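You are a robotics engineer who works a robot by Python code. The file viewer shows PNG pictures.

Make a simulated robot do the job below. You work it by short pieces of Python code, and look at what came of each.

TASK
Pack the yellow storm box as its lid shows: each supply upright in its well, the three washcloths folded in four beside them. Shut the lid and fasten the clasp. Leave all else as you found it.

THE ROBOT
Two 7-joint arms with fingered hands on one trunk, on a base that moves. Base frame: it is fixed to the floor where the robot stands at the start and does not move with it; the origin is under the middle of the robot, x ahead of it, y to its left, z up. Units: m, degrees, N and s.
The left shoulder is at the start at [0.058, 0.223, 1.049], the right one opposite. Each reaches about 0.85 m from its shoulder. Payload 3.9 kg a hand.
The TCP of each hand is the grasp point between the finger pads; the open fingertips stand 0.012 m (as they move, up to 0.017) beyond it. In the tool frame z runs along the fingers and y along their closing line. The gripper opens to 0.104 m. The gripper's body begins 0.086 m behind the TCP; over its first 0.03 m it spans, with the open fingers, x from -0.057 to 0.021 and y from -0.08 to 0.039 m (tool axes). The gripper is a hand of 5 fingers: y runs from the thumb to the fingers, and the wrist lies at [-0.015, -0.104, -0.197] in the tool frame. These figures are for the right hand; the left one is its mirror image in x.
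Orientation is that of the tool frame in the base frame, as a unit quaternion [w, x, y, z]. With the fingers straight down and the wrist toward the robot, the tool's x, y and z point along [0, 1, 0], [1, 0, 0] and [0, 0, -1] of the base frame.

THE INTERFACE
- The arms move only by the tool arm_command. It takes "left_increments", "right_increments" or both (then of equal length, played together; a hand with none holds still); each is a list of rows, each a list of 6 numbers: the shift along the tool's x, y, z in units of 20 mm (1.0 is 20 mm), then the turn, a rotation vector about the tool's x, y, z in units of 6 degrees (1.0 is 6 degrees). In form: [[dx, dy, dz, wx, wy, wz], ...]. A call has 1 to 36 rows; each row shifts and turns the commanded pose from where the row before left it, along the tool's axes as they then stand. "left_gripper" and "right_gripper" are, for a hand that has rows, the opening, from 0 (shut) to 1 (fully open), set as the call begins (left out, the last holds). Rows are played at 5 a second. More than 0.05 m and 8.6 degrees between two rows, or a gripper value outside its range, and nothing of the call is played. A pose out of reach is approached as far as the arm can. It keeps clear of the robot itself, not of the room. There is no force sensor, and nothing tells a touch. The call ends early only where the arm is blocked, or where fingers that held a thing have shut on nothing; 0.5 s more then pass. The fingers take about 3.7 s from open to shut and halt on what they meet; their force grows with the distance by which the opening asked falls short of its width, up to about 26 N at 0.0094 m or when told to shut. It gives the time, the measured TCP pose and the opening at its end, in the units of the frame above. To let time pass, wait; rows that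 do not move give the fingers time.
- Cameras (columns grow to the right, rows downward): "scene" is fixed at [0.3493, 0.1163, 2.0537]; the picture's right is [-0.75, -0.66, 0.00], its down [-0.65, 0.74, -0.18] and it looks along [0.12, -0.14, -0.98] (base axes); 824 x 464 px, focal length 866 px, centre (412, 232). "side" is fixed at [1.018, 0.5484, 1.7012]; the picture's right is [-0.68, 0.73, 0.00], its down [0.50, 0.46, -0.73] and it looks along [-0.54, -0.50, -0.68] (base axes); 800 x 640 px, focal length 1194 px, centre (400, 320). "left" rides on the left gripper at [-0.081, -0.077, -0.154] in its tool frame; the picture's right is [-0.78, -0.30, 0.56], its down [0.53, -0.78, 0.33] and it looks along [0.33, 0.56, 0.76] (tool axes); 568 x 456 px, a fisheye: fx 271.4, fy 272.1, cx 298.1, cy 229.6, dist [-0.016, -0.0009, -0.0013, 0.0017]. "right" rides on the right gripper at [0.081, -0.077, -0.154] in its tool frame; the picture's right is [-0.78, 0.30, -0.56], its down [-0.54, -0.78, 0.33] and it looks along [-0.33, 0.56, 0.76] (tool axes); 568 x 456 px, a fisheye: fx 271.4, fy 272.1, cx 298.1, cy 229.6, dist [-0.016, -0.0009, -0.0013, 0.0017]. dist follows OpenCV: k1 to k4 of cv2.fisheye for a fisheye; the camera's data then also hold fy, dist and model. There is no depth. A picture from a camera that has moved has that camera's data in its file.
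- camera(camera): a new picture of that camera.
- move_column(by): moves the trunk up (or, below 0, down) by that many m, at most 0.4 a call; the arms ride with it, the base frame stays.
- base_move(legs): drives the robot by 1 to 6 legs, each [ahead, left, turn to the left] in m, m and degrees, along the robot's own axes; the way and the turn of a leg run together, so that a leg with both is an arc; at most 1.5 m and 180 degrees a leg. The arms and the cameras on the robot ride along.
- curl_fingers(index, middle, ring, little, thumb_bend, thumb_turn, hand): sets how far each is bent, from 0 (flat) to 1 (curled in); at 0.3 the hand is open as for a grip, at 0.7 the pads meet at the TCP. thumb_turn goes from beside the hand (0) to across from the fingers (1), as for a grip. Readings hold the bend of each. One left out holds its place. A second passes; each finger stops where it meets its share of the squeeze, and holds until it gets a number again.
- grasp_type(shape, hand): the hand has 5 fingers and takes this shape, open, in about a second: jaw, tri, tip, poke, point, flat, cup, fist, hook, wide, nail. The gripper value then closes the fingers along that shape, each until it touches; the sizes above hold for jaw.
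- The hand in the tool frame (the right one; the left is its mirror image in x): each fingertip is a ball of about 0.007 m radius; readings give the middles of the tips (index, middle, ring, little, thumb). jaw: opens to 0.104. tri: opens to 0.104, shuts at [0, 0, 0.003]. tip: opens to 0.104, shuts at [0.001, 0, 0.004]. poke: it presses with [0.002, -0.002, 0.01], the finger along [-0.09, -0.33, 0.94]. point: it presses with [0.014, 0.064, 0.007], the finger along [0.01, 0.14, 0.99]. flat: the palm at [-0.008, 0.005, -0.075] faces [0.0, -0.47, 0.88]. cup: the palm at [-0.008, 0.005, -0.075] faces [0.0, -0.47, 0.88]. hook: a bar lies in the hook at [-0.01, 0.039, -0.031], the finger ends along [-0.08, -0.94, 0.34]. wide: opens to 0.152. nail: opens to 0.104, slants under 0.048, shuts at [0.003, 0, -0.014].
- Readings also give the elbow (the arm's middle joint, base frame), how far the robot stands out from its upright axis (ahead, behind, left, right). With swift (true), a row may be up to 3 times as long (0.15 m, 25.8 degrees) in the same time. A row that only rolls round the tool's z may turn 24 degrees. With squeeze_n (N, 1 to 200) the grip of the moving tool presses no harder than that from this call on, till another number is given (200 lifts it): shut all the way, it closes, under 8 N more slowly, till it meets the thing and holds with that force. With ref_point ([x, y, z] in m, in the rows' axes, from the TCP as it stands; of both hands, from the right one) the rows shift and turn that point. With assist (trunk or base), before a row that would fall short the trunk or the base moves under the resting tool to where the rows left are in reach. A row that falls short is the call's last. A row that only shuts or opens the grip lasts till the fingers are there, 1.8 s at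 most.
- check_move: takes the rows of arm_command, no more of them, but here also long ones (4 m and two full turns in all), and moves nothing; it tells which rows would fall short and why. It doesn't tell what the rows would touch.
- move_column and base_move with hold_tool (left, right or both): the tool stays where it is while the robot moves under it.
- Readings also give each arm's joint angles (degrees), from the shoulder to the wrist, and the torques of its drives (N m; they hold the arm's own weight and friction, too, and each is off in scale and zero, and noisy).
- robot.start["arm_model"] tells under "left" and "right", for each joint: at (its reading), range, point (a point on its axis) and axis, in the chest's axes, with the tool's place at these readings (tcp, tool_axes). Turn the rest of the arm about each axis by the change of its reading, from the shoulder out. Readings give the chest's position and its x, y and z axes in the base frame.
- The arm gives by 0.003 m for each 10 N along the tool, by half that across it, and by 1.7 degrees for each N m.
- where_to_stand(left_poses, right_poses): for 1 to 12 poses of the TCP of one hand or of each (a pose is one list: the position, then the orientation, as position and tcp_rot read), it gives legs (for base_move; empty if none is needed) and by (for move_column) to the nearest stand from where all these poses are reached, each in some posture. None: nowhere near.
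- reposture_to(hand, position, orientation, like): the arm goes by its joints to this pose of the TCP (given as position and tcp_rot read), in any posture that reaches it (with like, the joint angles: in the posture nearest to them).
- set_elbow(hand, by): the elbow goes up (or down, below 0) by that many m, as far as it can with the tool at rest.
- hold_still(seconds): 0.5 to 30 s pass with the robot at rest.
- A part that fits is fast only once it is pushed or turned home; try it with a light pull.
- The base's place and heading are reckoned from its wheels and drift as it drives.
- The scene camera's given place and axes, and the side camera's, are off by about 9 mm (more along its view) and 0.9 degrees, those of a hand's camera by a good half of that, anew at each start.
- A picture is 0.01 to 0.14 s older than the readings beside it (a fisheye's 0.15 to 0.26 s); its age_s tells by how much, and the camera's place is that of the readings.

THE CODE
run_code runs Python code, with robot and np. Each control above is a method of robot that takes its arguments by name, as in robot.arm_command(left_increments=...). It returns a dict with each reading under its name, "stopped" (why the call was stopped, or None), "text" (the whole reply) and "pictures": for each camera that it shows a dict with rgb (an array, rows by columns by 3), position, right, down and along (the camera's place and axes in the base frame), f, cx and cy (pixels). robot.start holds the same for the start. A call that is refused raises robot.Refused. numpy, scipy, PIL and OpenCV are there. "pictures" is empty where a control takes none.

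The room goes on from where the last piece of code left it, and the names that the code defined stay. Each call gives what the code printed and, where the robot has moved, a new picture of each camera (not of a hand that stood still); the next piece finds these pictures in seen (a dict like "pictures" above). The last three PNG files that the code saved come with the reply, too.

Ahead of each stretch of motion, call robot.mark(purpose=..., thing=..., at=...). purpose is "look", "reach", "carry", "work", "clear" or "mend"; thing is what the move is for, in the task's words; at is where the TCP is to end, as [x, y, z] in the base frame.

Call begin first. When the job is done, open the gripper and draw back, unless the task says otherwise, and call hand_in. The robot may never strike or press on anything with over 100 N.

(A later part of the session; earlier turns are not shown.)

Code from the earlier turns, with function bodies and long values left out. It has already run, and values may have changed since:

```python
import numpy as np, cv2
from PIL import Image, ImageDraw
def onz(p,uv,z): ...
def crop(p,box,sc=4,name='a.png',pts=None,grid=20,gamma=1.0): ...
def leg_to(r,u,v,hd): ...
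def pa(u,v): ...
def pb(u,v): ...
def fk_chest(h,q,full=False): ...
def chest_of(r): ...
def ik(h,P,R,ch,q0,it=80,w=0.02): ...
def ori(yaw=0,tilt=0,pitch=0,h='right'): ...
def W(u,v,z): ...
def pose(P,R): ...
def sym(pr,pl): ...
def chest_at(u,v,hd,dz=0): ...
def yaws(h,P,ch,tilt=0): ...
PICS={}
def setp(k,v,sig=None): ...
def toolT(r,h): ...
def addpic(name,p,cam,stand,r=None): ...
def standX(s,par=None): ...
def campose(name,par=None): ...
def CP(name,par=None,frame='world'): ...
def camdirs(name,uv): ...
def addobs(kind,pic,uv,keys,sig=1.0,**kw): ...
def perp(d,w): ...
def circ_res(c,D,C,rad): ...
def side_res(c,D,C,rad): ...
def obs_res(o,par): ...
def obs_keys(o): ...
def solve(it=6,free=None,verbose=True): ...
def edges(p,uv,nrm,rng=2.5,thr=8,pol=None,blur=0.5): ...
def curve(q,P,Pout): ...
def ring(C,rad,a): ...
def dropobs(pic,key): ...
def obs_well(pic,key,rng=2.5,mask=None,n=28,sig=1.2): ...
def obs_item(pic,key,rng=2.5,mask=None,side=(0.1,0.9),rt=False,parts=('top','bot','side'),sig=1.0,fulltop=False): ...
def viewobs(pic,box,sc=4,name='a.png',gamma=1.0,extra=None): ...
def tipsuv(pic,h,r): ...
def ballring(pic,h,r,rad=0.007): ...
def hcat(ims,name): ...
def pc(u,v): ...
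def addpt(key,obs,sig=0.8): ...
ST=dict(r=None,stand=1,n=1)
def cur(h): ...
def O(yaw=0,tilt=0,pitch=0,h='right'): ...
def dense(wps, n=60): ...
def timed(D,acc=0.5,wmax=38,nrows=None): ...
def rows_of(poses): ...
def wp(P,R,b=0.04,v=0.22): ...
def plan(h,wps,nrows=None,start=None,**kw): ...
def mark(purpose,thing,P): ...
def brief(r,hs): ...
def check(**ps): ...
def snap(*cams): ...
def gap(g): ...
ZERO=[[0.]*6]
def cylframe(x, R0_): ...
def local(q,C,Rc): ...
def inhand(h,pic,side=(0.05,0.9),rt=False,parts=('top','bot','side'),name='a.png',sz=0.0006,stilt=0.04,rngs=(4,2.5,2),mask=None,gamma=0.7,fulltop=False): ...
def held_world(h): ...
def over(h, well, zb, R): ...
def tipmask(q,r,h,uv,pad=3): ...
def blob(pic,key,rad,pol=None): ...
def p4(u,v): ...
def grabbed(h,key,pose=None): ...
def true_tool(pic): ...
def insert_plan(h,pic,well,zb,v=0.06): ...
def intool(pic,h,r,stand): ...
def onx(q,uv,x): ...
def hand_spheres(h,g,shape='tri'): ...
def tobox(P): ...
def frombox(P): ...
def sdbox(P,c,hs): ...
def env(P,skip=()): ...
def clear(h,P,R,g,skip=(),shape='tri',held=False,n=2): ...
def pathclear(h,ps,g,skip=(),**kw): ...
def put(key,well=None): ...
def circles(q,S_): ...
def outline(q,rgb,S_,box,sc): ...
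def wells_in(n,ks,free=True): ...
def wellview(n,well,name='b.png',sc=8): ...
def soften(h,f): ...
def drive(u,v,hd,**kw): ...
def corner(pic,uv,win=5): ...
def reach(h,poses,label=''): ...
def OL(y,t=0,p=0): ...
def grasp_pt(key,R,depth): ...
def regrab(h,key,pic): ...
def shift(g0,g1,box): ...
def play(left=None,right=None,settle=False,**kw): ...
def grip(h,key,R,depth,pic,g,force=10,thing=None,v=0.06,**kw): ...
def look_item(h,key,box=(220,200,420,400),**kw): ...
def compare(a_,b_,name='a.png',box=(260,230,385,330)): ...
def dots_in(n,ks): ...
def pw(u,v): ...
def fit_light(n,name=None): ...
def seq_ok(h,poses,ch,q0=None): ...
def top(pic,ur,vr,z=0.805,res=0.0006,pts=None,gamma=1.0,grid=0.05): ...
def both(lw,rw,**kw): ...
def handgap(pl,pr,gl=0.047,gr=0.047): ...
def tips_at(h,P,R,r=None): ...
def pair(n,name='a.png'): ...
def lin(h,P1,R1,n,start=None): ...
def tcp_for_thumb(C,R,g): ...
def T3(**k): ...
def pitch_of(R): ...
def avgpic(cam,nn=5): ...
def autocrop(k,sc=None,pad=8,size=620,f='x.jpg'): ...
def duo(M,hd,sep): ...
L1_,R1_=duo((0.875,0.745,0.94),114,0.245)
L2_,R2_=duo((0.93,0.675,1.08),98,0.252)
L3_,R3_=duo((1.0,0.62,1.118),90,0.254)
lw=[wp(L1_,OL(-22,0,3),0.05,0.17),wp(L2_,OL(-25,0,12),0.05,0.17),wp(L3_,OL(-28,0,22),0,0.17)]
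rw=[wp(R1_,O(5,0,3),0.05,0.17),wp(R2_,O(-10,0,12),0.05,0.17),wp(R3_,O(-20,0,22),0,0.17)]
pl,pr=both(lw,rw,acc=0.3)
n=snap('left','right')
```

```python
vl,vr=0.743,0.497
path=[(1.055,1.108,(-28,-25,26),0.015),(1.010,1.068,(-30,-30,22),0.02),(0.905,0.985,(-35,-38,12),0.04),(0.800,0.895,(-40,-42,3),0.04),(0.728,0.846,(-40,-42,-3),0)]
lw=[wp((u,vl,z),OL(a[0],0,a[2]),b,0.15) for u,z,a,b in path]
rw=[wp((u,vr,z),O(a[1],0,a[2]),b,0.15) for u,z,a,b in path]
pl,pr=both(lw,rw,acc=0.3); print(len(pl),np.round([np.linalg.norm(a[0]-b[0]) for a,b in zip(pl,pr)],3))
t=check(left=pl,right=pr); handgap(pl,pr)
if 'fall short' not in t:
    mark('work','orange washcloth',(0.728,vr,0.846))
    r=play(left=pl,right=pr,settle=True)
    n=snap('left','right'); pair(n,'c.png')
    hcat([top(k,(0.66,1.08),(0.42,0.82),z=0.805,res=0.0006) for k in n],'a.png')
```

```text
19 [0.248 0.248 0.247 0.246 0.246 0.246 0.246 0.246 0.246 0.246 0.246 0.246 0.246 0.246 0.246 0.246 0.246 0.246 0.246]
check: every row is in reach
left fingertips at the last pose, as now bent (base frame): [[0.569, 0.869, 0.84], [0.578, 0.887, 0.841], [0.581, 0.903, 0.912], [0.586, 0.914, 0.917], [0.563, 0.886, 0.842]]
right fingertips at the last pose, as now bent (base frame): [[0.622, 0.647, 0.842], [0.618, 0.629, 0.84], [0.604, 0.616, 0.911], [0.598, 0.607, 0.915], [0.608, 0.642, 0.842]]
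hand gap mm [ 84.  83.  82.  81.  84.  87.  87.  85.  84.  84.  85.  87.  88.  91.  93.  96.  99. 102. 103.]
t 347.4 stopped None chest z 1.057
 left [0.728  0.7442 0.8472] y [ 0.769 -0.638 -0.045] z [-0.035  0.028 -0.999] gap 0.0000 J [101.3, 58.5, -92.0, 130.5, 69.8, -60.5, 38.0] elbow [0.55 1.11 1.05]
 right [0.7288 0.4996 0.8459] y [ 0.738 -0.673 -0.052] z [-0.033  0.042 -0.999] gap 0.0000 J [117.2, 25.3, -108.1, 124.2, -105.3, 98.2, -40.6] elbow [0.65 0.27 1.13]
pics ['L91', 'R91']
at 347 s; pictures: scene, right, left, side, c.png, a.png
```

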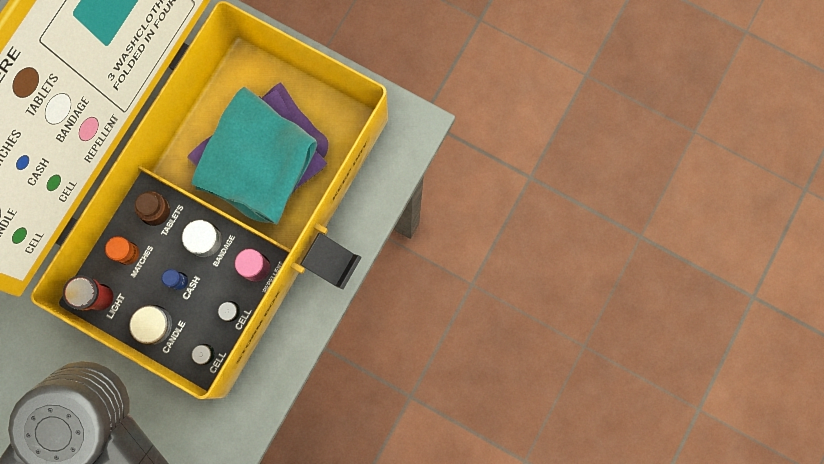

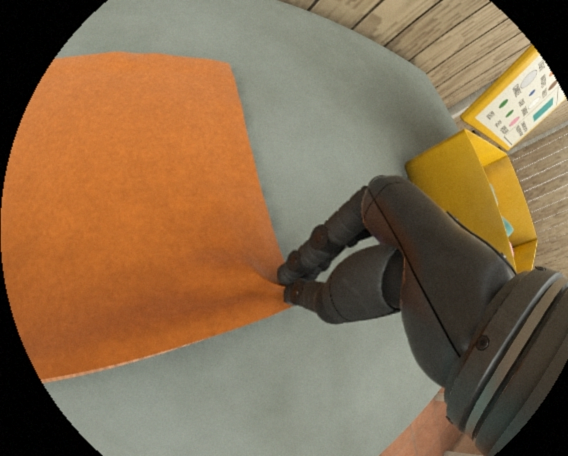

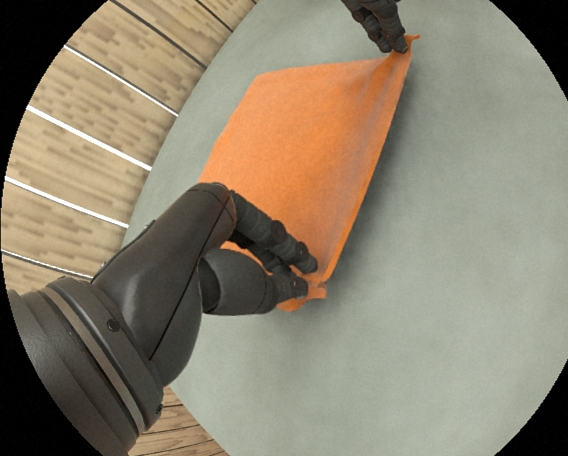

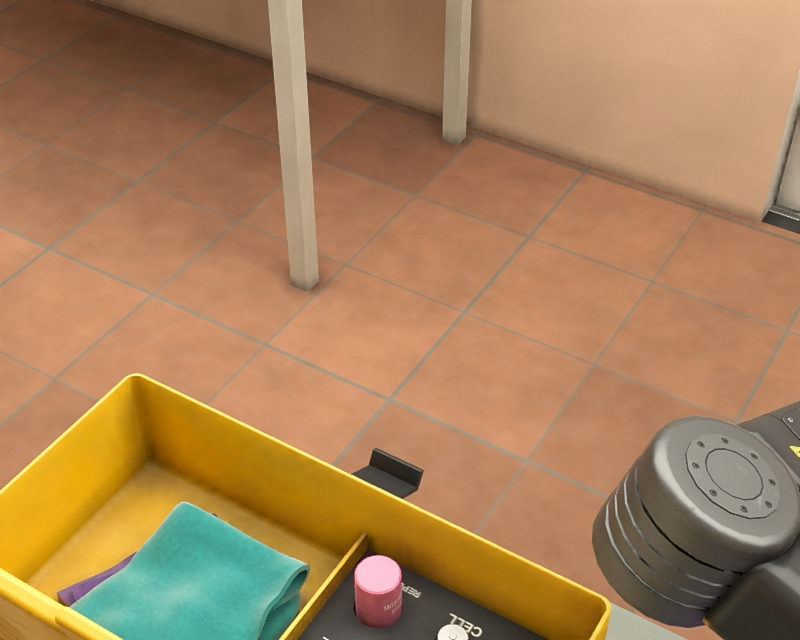

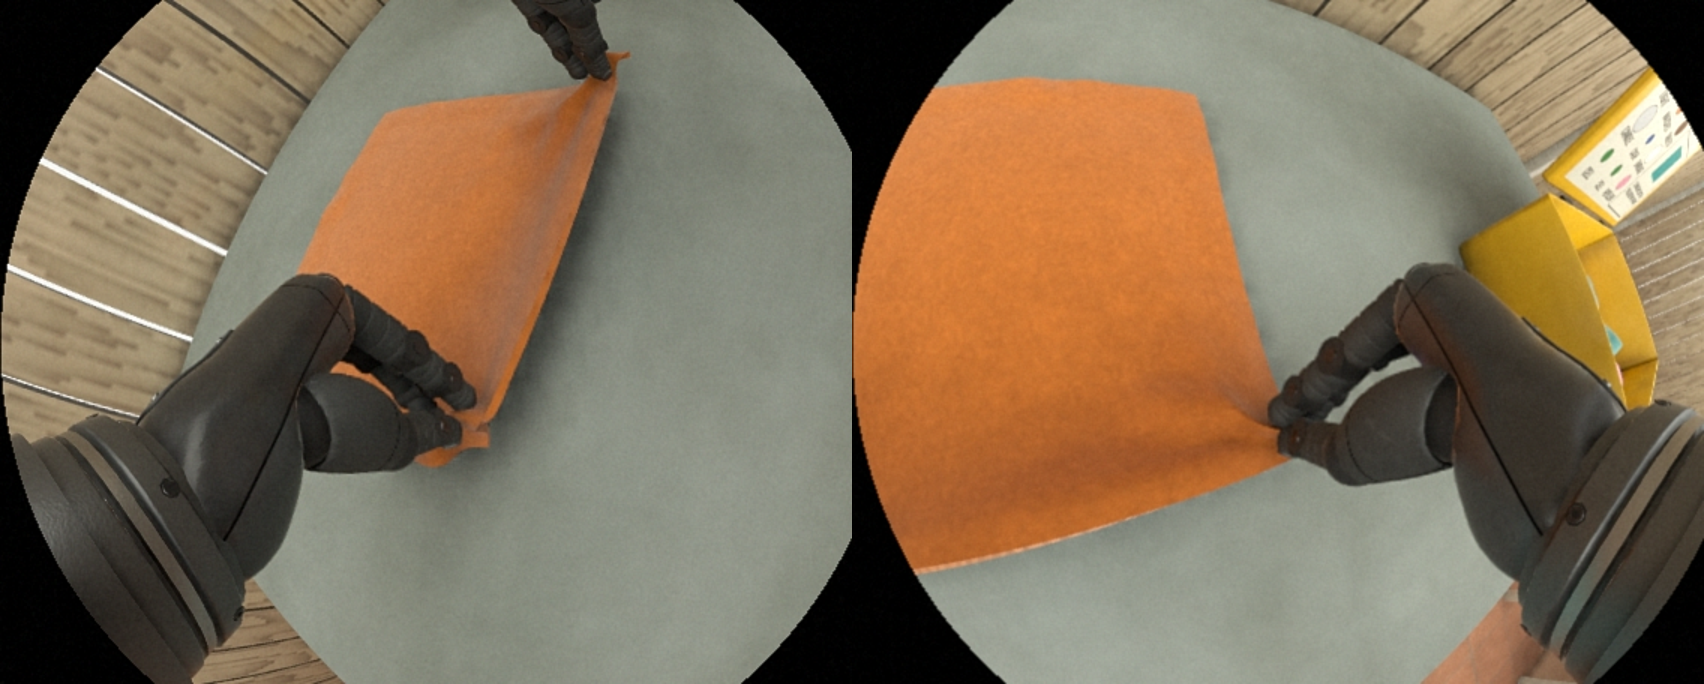

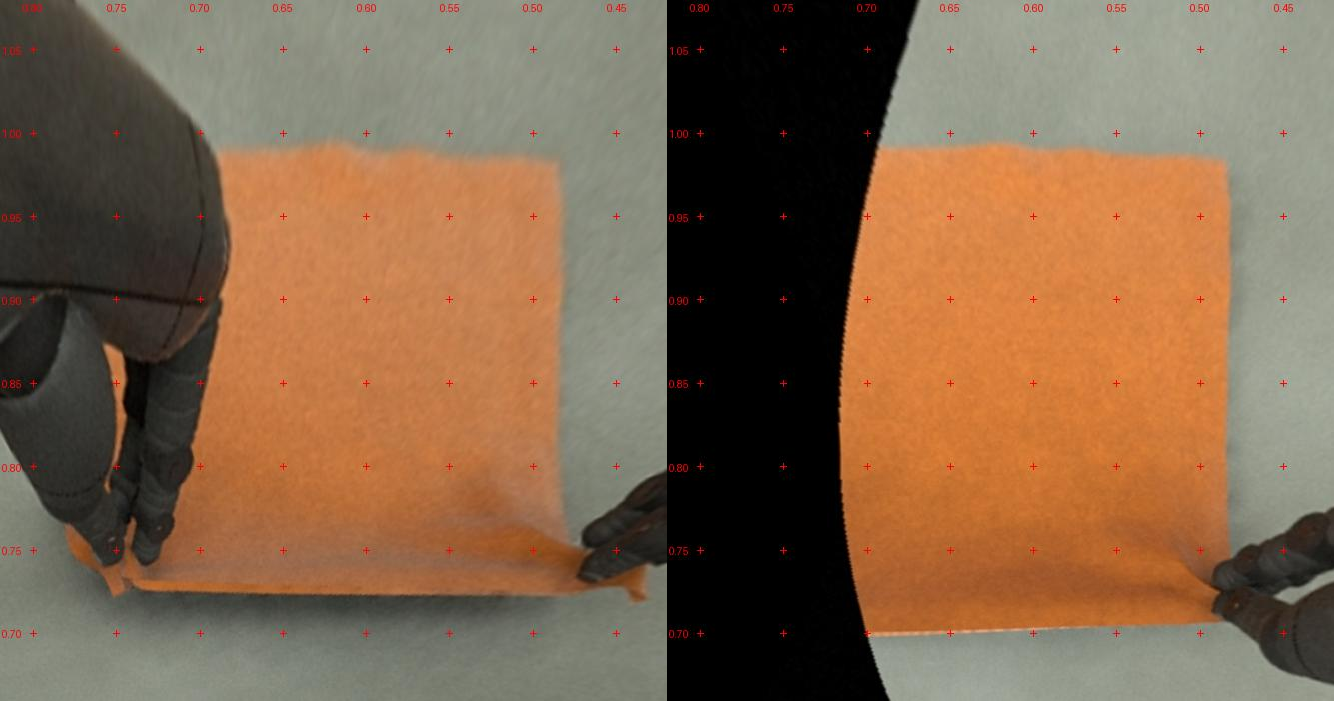

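```python
pl,pr=both([wp((0.721,0.743,0.826),OL(-40,0,-3),0,0.07)],[wp((0.721,0.499,0.826),O(-42,0,-3),0,0.07)])
mark('work','orange washcloth',(0.721,0.499,0.826))
r=play(left=pl,right=pr,quiet=True)
p0l=lin('left',(0.714,0.749,0.829),OL(-40,0,-3),4,start=pl[-1]); p0r=lin('right',(0.716,0.495,0.829),O(-42,0,-3),4,start=pr[-1])
lw=[wp((0.716,0.752,0.875),OL(-35,0,0),0.03,0.14),wp((0.84,0.756,0.868),OL(0),0,0.16)]
rw=[wp((0.718,0.497,0.875),O(-36,0,0),0.03,0.14),wp((0.84,0.511,0.868),O(0),0,0.16)]
N=max(len(plan('left',lw,start=p0l[-1])),len(plan('right',rw,start=p0r[-1])))-1
pl=p0l+plan('left',lw,start=p0l[-1],nrows=N)[1:]; pr=p0r+plan('right',rw,start=p0r[-1],nrows=N)[1:]
t=check(left=pl,right=pr); handgap(pl,pr)
if 'fall short' not in t:
    mark('reach','orange washcloth',(0.84,0.511,0.868))
    r=play(left=pl,right=pr,left_gripper=gap(0.045),right_gripper=gap(0.045),settle=True)
    n=snap('left','right')
    hcat([top(k,(0.66,1.04),(0.44,0.83),z=0.805,res=0.0005,grid=0.02) for k in n],'a.png')
```

```text
check: every row is in reach
left fingertips at the last pose, as now bent (base frame): [[0.685, 0.904, 0.86], [0.681, 0.924, 0.861], [0.669, 0.937, 0.932], [0.666, 0.948, 0.937], [0.672, 0.916, 0.862]]
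right fingertips at the last pose, as now bent (base frame): [[0.722, 0.679, 0.864], [0.733, 0.664, 0.861], [0.726, 0.644, 0.933], [0.728, 0.633, 0.937], [0.716, 0.666, 0.863]]
hand gap mm [101. 103. 105. 107. 109. 109. 109.  91.  72.  55.  42.  36.  35.]
t 351.7 stopped None chest z 1.057
 left [0.8387 0.7582 0.8657] y [ 1.    -0.001 -0.006] z [-0.006  0.013 -1.   ] gap 0.0456 J [102.7, 45.1, -90.9, 114.2, 57.2, -78.5, 72.6] elbow [0.61 1.06 1.06]
 right [0.8393 0.5096 0.8667] y [ 1.     0.    -0.006] z [-0.006 -0.005 -1.   ] gap 0.0454 J [118.3, 33.2, -109.7, 111.0, -116.6, 69.3, -94.8] elbow [0.63 0.23 1.13]
pics ['L92', 'R92']
at 352 s; pictures: scene, right, left, side, a.png
```

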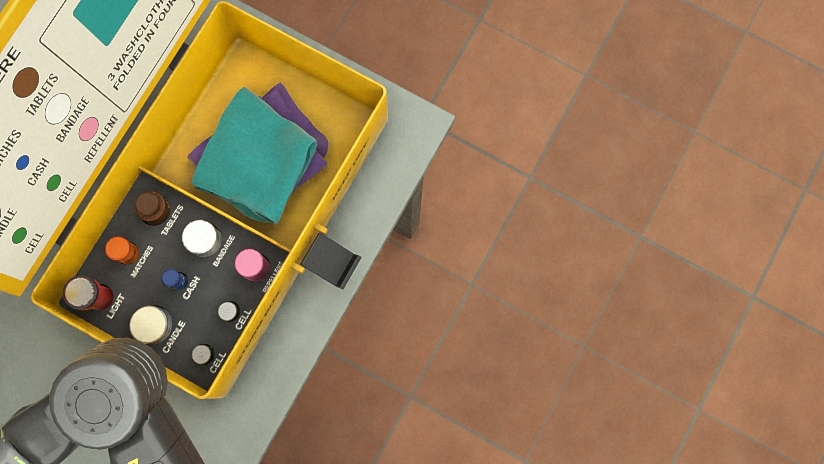

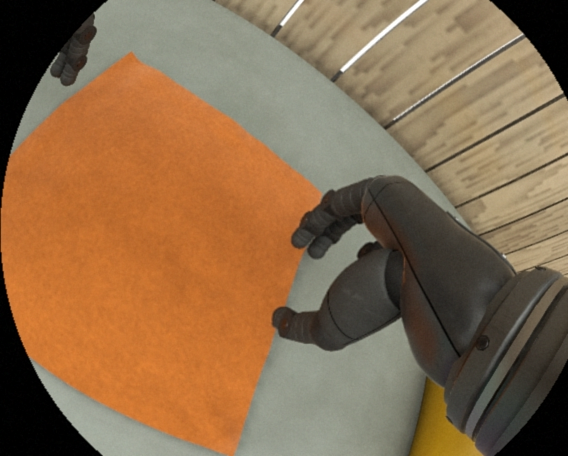

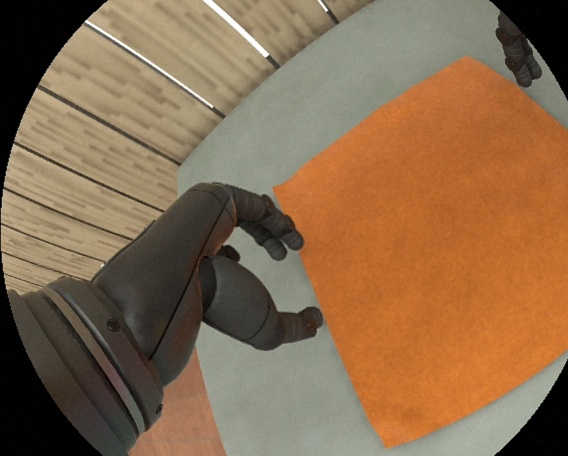

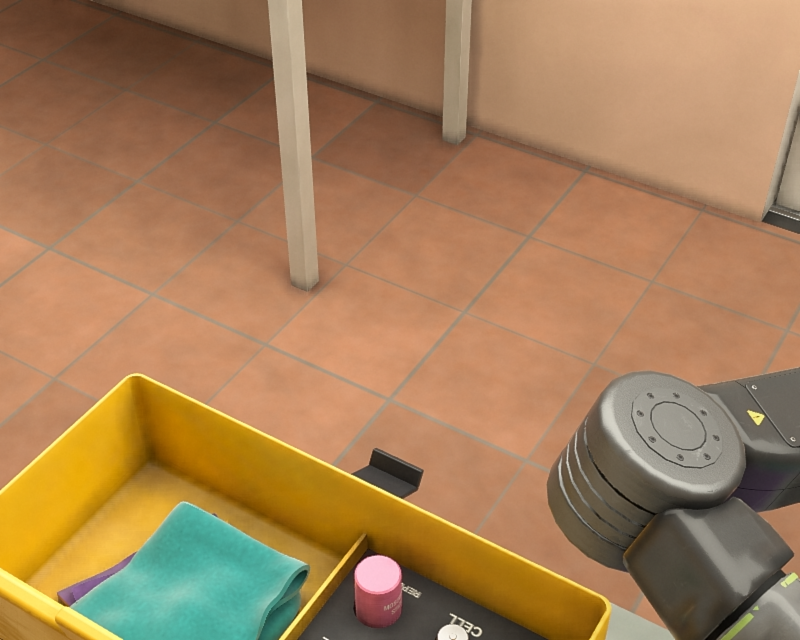

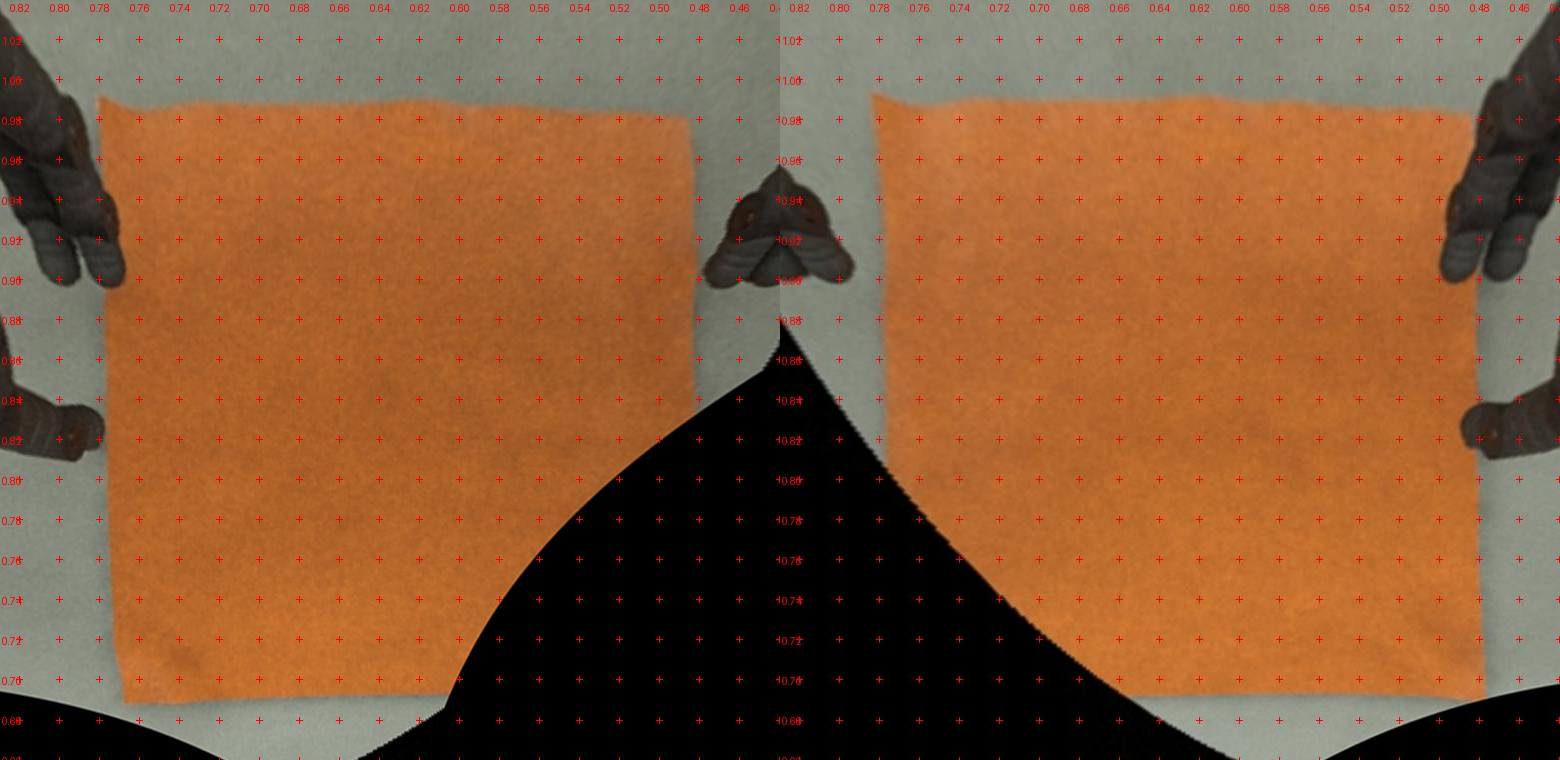

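```python
import inspect
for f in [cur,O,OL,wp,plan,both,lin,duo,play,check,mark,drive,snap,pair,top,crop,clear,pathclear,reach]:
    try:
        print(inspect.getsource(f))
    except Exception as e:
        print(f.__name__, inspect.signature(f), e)
print(cur('left'),cur('right'))
```

```text
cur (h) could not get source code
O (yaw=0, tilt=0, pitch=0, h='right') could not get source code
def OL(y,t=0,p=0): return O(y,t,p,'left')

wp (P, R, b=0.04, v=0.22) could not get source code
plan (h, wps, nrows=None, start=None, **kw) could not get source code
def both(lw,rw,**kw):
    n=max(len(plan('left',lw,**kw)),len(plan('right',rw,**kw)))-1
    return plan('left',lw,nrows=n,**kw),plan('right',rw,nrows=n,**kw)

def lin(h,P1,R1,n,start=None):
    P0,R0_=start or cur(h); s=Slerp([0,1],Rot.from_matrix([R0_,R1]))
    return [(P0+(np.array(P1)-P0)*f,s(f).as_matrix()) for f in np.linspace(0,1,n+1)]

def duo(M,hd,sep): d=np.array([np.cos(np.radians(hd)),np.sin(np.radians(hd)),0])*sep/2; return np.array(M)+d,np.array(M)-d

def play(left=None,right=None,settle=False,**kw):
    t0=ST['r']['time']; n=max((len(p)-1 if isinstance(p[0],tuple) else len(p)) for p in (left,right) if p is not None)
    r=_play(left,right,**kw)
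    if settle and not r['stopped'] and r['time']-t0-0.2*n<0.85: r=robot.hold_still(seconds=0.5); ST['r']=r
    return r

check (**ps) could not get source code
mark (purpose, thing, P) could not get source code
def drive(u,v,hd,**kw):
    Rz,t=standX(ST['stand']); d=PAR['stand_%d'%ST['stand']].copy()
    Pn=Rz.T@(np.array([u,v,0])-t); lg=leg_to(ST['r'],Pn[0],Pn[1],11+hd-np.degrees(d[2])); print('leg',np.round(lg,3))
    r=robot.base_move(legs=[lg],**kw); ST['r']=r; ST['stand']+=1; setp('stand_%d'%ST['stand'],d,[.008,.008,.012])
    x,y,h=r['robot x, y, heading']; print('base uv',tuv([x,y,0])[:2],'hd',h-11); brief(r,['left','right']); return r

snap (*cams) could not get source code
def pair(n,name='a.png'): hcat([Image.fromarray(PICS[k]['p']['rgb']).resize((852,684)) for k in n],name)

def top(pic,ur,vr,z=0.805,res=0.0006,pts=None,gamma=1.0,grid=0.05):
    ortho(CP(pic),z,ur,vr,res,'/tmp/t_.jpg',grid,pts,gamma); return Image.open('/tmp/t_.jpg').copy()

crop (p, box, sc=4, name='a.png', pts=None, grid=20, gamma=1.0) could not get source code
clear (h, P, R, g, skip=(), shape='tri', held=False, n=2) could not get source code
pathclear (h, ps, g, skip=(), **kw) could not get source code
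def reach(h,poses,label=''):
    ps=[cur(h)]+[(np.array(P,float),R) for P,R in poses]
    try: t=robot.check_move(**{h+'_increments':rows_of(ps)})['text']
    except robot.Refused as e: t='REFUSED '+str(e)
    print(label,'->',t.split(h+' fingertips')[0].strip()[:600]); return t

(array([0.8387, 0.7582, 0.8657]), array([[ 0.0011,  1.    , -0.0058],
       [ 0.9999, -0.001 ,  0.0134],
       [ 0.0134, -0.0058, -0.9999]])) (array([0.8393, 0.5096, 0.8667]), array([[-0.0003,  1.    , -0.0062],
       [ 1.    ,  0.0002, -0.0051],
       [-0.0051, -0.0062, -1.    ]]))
at 352 s; pictures: none, as the robot has not moved
```

```python
print(list(PICS.keys())[-20:])
print(ST['r']['text'])
pair(['L92','R92'],'a.png')
```

```text
play (left=None, right=None, quiet=False, **kw)
['R84', 'sd84', 'sc84', 'L85', 'sc85', 'sd85', 'L86', 'R86', 'L87', 'R87', 'L88', 'R88', 'L89', 'R89', 'L90', 'R90', 'L91', 'R91', 'L92', 'R92']
time: 351.7
left_position: [0.677, 0.9136, 0.8657]
left_tcp_rot: [-0.007, 0.635, 0.772, 0.002]
left_finger_gap: 0.0456
left_shape: tri
left_bend: [0.53, 0.53, 0.95, 0.96, 0.52, 1.0]
left_fingertips: [[-0.0079, 0.0288, 0.0042], [0.0086, 0.0306, 0.0047], [0.0253, -0.0071, -0.055], [0.036, -0.0076, -0.0623], [-0.0001, -0.0299, 0.0028]]
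left_joint angles: [102.7, 45.1, -90.9, 114.2, 57.2, -78.5, 72.6]
left_joint torques: [15.26, 0.14, 8.84, -2.17, -0.85, 0.37, 0.11]
left_elbow: [0.394, 1.152, 1.06]
right_position: [0.7258, 0.6699, 0.8667]
right_tcp_rot: [0.0, 0.635, 0.773, -0.004]
right_finger_gap: 0.0454
right_shape: tri
right_bend: [0.53, 0.52, 0.95, 0.96, 0.52, 1.0]
right_fingertips: [[0.008, 0.0285, 0.0044], [-0.0077, 0.0303, 0.0041], [-0.025, -0.0066, -0.0555], [-0.0375, -0.0079, -0.062], [-0.0003, -0.031, 0.0031]]
right_joint angles: [118.3, 33.2, -109.7, 111.0, -116.6, 69.3, -94.8]
right_joint torques: [14.37, 0.08, 6.22, -0.72, -0.67, -0.14, 0.08]
right_elbow: [0.578, 0.344, 1.132]
left joints allow a turn about the tool's z of: [210.0, -140.0]
right joints allow a turn about the tool's z of: [300.0, -50.0]
trunk travel left (down, up): [-0.173, 0.219]
robot x, y, heading: [0.1829, 0.6607, 11.1]
stands out: [0.6, 0.42, 0.5, 0.46]
chest position: [0.2012, 0.6651, 1.0574]
chest axes: [[0.9671, 0.1877, -0.1719], [-0.1906, 0.9817, -0.0002], [0.1687, 0.033, 0.9851]]
at 352 s; pictures: a.png
```

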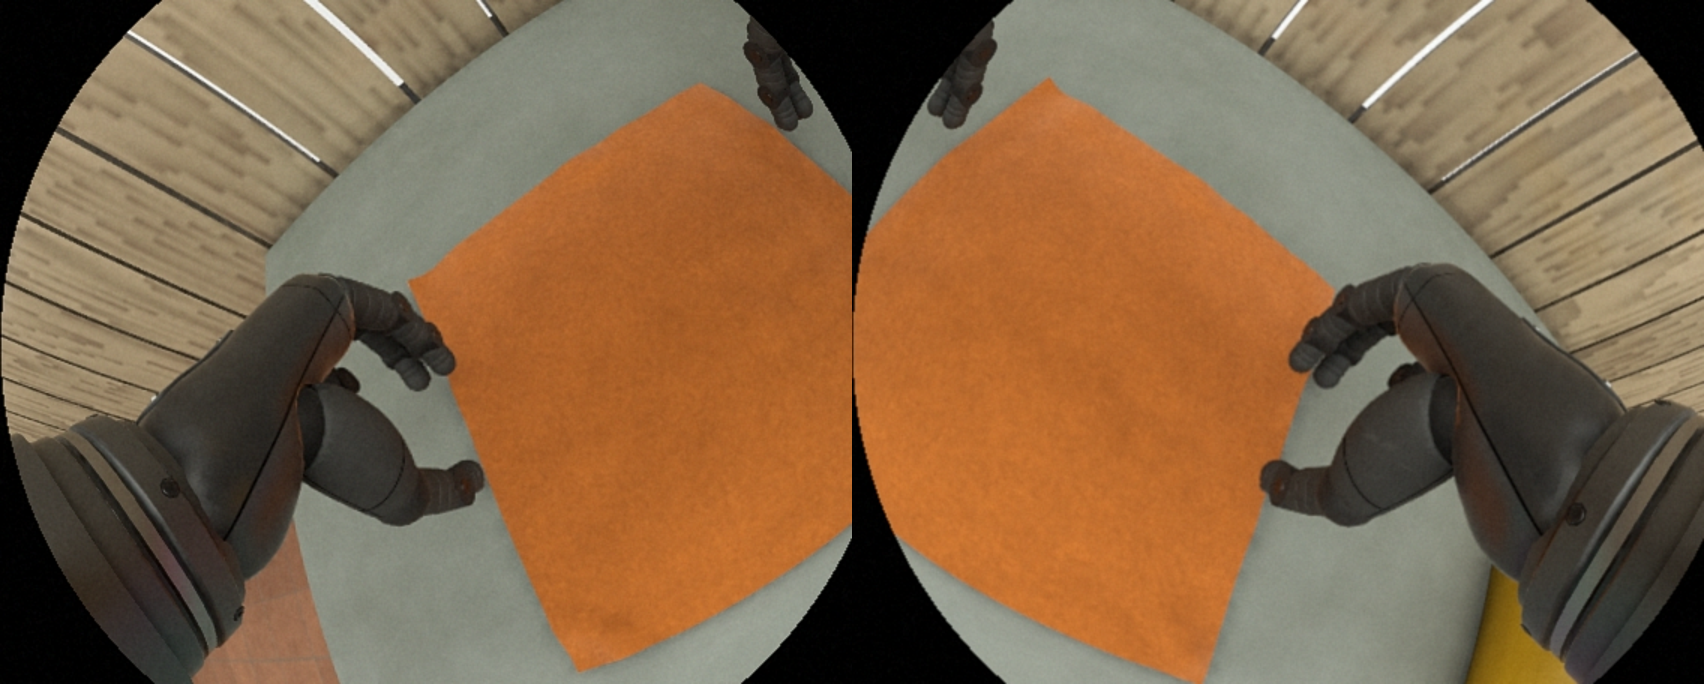

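```python
PL=np.array([0.838,0.750,0.8128]); PR=np.array([0.838,0.508,0.8128])
pl,pr=both([wp(PL,OL(0),0,0.12)],[wp(PR,O(0),0,0.12)])
print(len(pl)); t=check(left=pl,right=pr)
mark('reach','orange washcloth',(PL+PR)/2)
r=play(left=pl,right=pr)
r=play(left=ZERO,right=ZERO,left_gripper=0,right_gripper=0,settle=True)
print(snap('left','right'))
print(list(PICS.keys())[-2:])
pair(list(PICS.keys())[-2:],'a.png')
```

```text
5
check: every row is in reach
left fingertips at the last pose, as now bent (base frame): [[0.708, 0.903, 0.809], [0.706, 0.92, 0.809], [0.666, 0.929, 0.868], [0.663, 0.939, 0.875], [0.649, 0.9, 0.81]]
right fingertips at the last pose, as now bent (base frame): [[0.752, 0.682, 0.809], [0.756, 0.667, 0.809], [0.723, 0.643, 0.868], [0.724, 0.631, 0.875], [0.695, 0.663, 0.81]]
t 353.0 stopped None chest z 1.059
 left [0.8384 0.7502 0.8143] y [ 1.    -0.001  0.002] z [ 0.002  0.004 -1.   ] gap 0.0456 J [97.2, 43.8, -94.5, 113.6, 49.6, -74.2, 76.8] elbow [0.61 1.05 1.04]
 right [0.8381 0.5089 0.8146] y [ 1.    -0.001  0.003] z [ 0.003 -0.    -1.   ] gap 0.0456 J [112.1, 32.7, -112.8, 111.0, -125.2, 66.6, -90.0] elbow [0.64 0.23 1.1 ]
t 356.0 stopped None chest z 1.059
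 left [0.8383 0.7495 0.8148] y [ 1.    -0.003  0.   ] z [ 0.  0. -1.] gap 0.0000 J [97.2, 43.8, -94.4, 113.6, 49.8, -74.2, 76.8] elbow [0.61 1.05 1.04]
 right [0.8383 0.51   0.8155] y [ 1.    -0.001  0.002] z [ 0.002  0.001 -1.   ] gap 0.0000 J [112.2, 32.6, -112.6, 111.0, -125.0, 66.5, -90.0] elbow [0.64 0.23 1.1 ]
pics ['L93', 'R93']
['L93', 'R93']
['L93', 'R93']
at 356 s; pictures: scene, right, left, side, a.png
```

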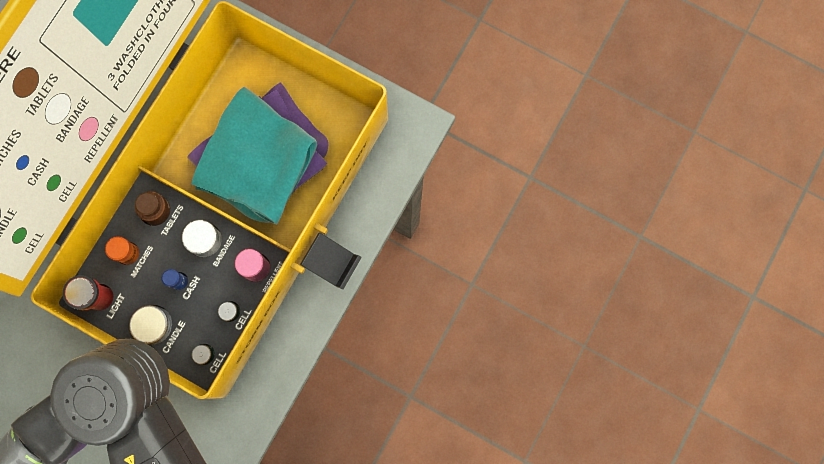

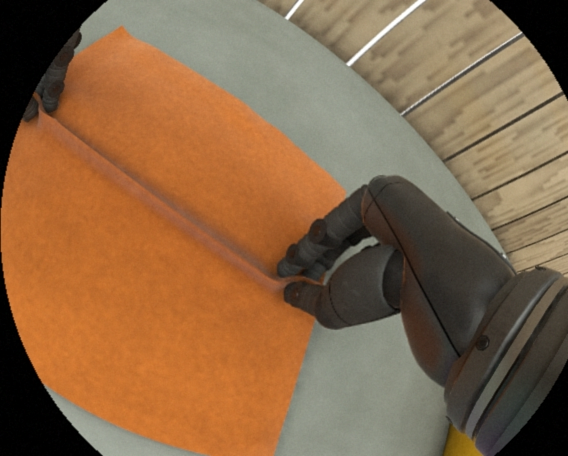

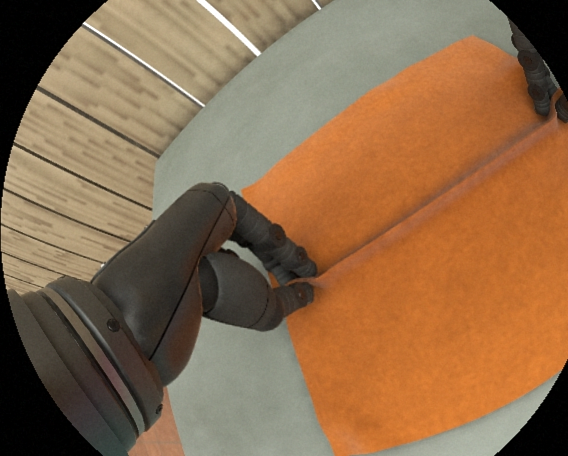

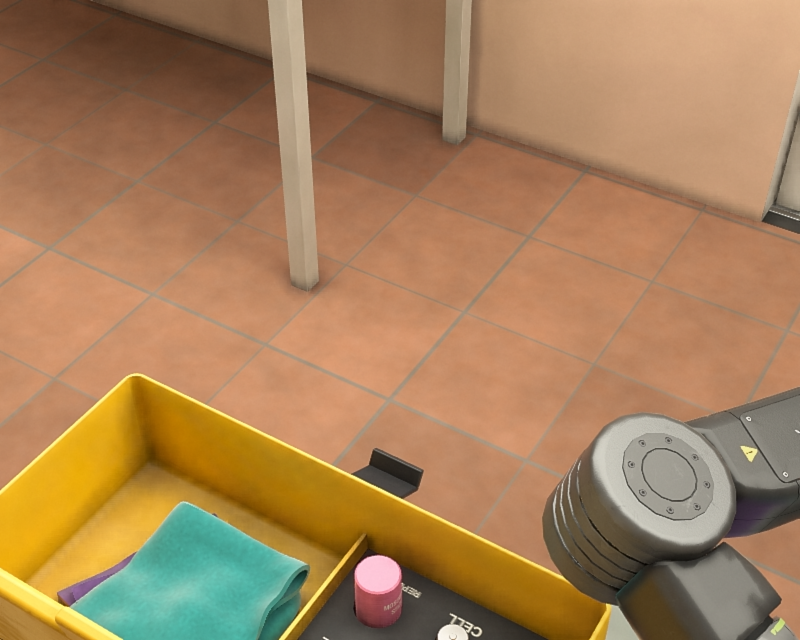

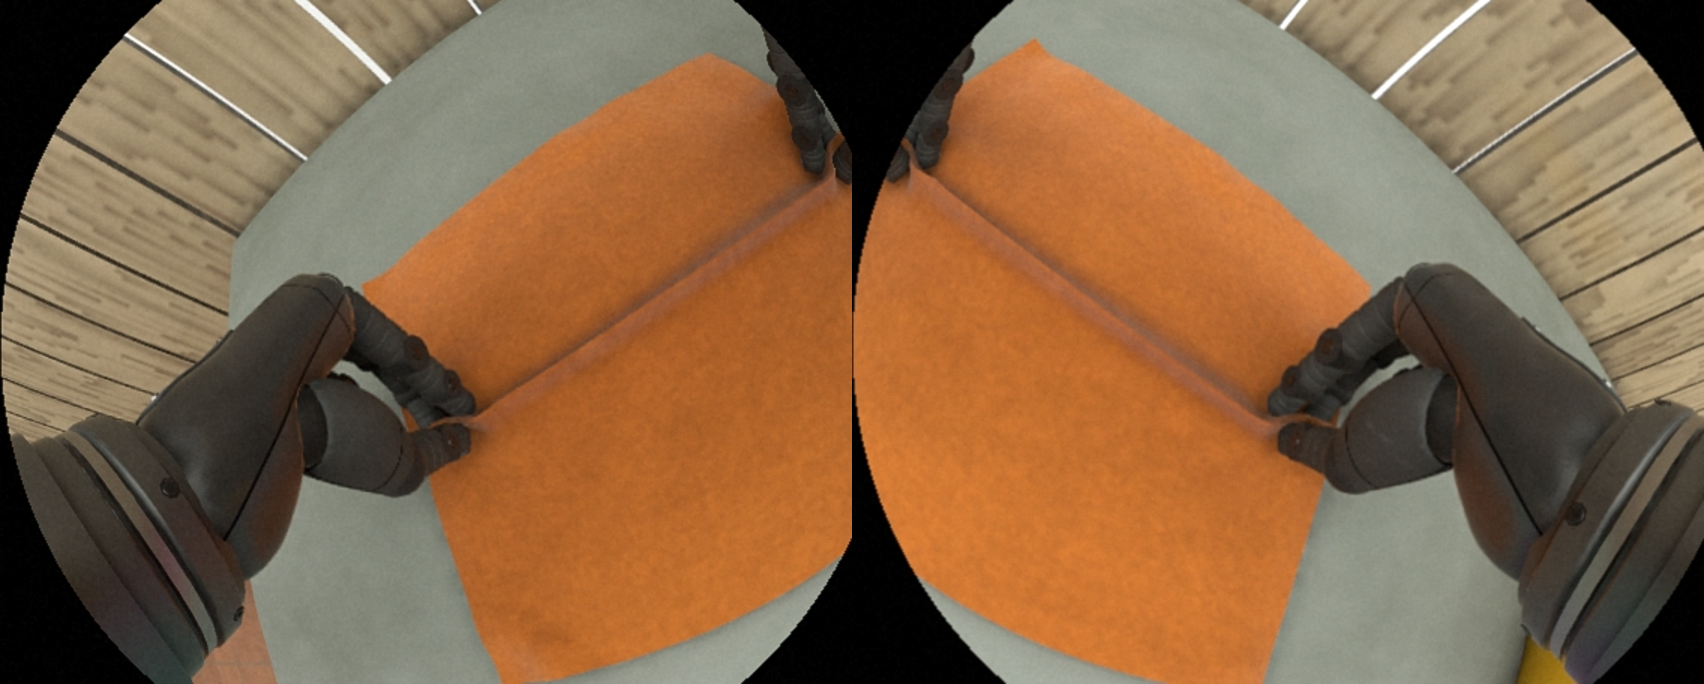

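```python
a=top('L93',(0.64,1.04),(0.44,0.82),z=0.804,res=0.0006)
b=top('R93',(0.64,1.04),(0.44,0.82),z=0.804,res=0.0006)
hcat([a,b],'b.png')
```

```text
at 356 s; pictures: b.png
```

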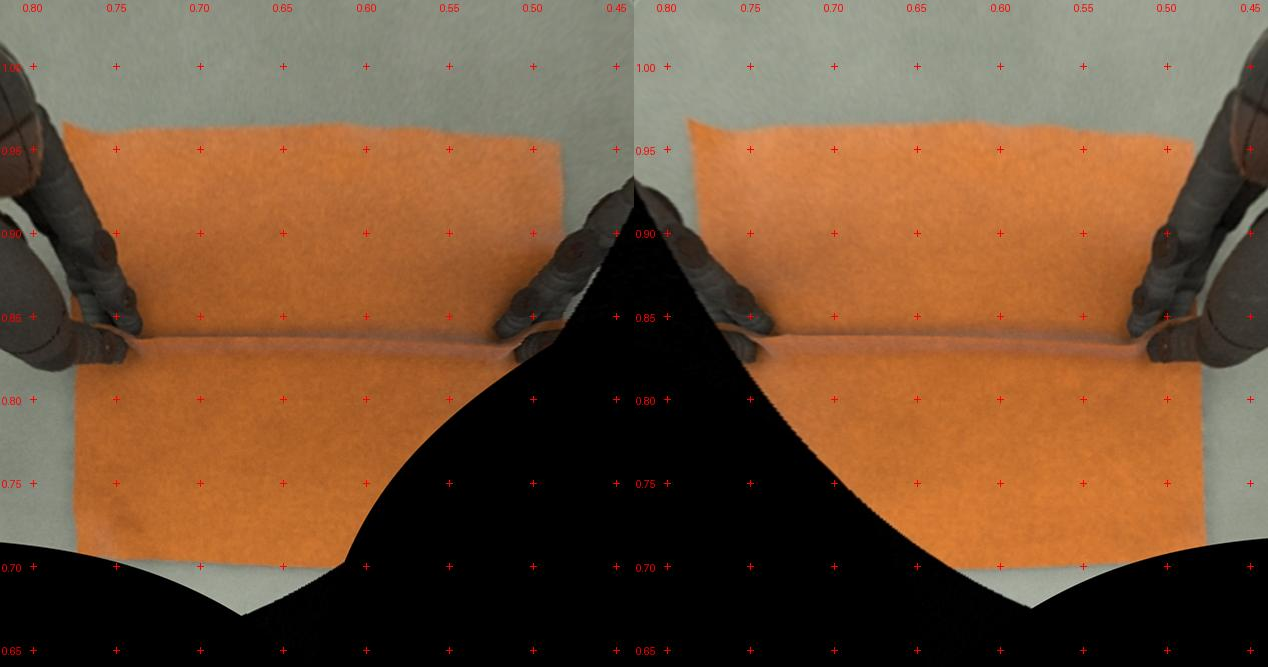

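```python
us=0.765; vl=0.750; vr=0.5075
def fw(v,Of):
    up=[wp([0.845,v,0.90],Of(0),0.05,0.16),wp([0.88,v,0.985],Of(0),0.05,0.18),wp([us+0.215,v,0.985],Of(0),0,0.18)]
    return up
pl,pr=both(fw(vl,OL),fw(vr,O))
def lay(v,Of):
    return [wp([us+0.205,v,0.955],Of(0,0,2),0.02,0.10),wp([us+0.168,v,0.936],Of(0,0,4),0.03,0.12),wp([us+0.103,v,0.913],Of(0,0,6),0.03,0.12),wp([us+0.048,v,0.870],Of(0,0,8),0.03,0.12),wp([us,v,0.828],Of(0,0,8),0,0.10)]
n=max(len(plan('left',lay(vl,OL),start=pl[-1])),len(plan('right',lay(vr,O),start=pr[-1])))-1
ql=plan('left',lay(vl,OL),start=pl[-1],nrows=n); qr=plan('right',lay(vr,O),start=pr[-1],nrows=n)
print(len(pl),len(ql))
t=check(left=pl+ql[1:],right=pr+qr[1:])
print(np.round([p[0] for p in pr+qr[1:]],3))
```

```text
10 14
check: every row is in reach
left fingertips at the last pose, as now bent (base frame): [[0.611, 0.883, 0.823], [0.609, 0.902, 0.824], [0.586, 0.913, 0.886], [0.582, 0.924, 0.892], [0.596, 0.89, 0.822]]
right fingertips at the last pose, as now bent (base frame): [[0.654, 0.662, 0.822], [0.662, 0.643, 0.822], [0.643, 0.624, 0.885], [0.645, 0.614, 0.891], [0.645, 0.648, 0.821]]
[[0.838 0.51  0.815]
 [0.839 0.51  0.828]
 [0.842 0.509 0.858]
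 [0.847 0.508 0.893]
 [0.857 0.508 0.928]
 [0.872 0.507 0.96 ]
 [0.901 0.507 0.98 ]
 [0.936 0.507 0.985]
 [0.967 0.507 0.985]
 [0.98  0.507 0.985]
 [0.976 0.507 0.974]
 [0.964 0.507 0.954]
 [0.945 0.507 0.942]
 [0.924 0.507 0.933]
 [0.902 0.507 0.925]
 [0.88  0.508 0.917]
 [0.86  0.507 0.906]
 [0.841 0.507 0.892]
 [0.823 0.508 0.878]
 [0.805 0.507 0.863]
 [0.789 0.507 0.849]
 [0.774 0.507 0.836]
 [0.765 0.507 0.828]]
at 356 s; pictures: scene, side
```

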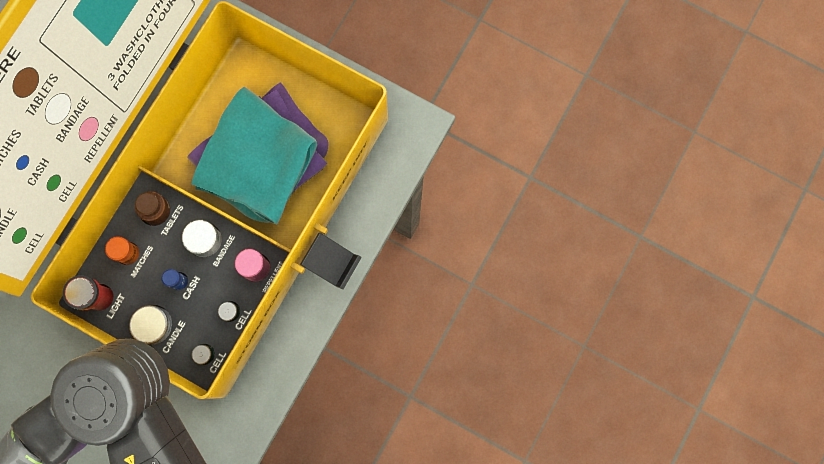

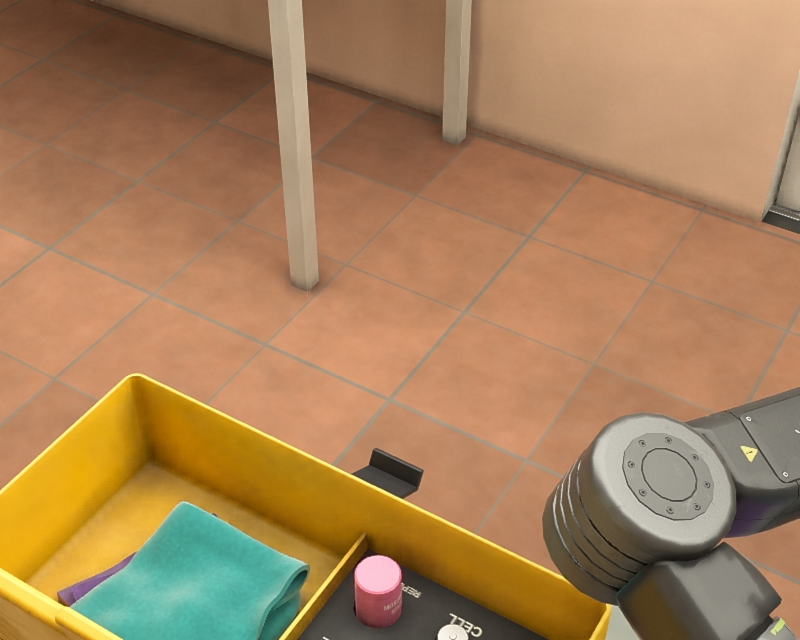

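```python
mark('work','orange washcloth',[us+0.215,0.629,0.985])
r=play(left=pl,right=pr,settle=True)
n=snap('left','right'); pair(n,'a.png')
```

```text
t 358.2 stopped None chest z 1.058
 left [0.9796 0.7506 0.9832] y [ 1.    -0.003 -0.004] z [-0.004  0.002 -1.   ] gap 0.0000 J [111.7, 27.9, -85.7, 72.7, 70.8, -76.6, 46.2] elbow [0.65 0.97 1.11]
 right [0.98   0.5076 0.9825] y [ 1.     0.    -0.006] z [-0.006  0.001 -1.   ] gap 0.0000 J [121.2, 20.7, -102.7, 69.6, -97.8, 68.1, -128.2] elbow [0.66 0.29 1.16]
pics ['L94', 'R94']
at 359 s; pictures: scene, right, left, side, a.png
```

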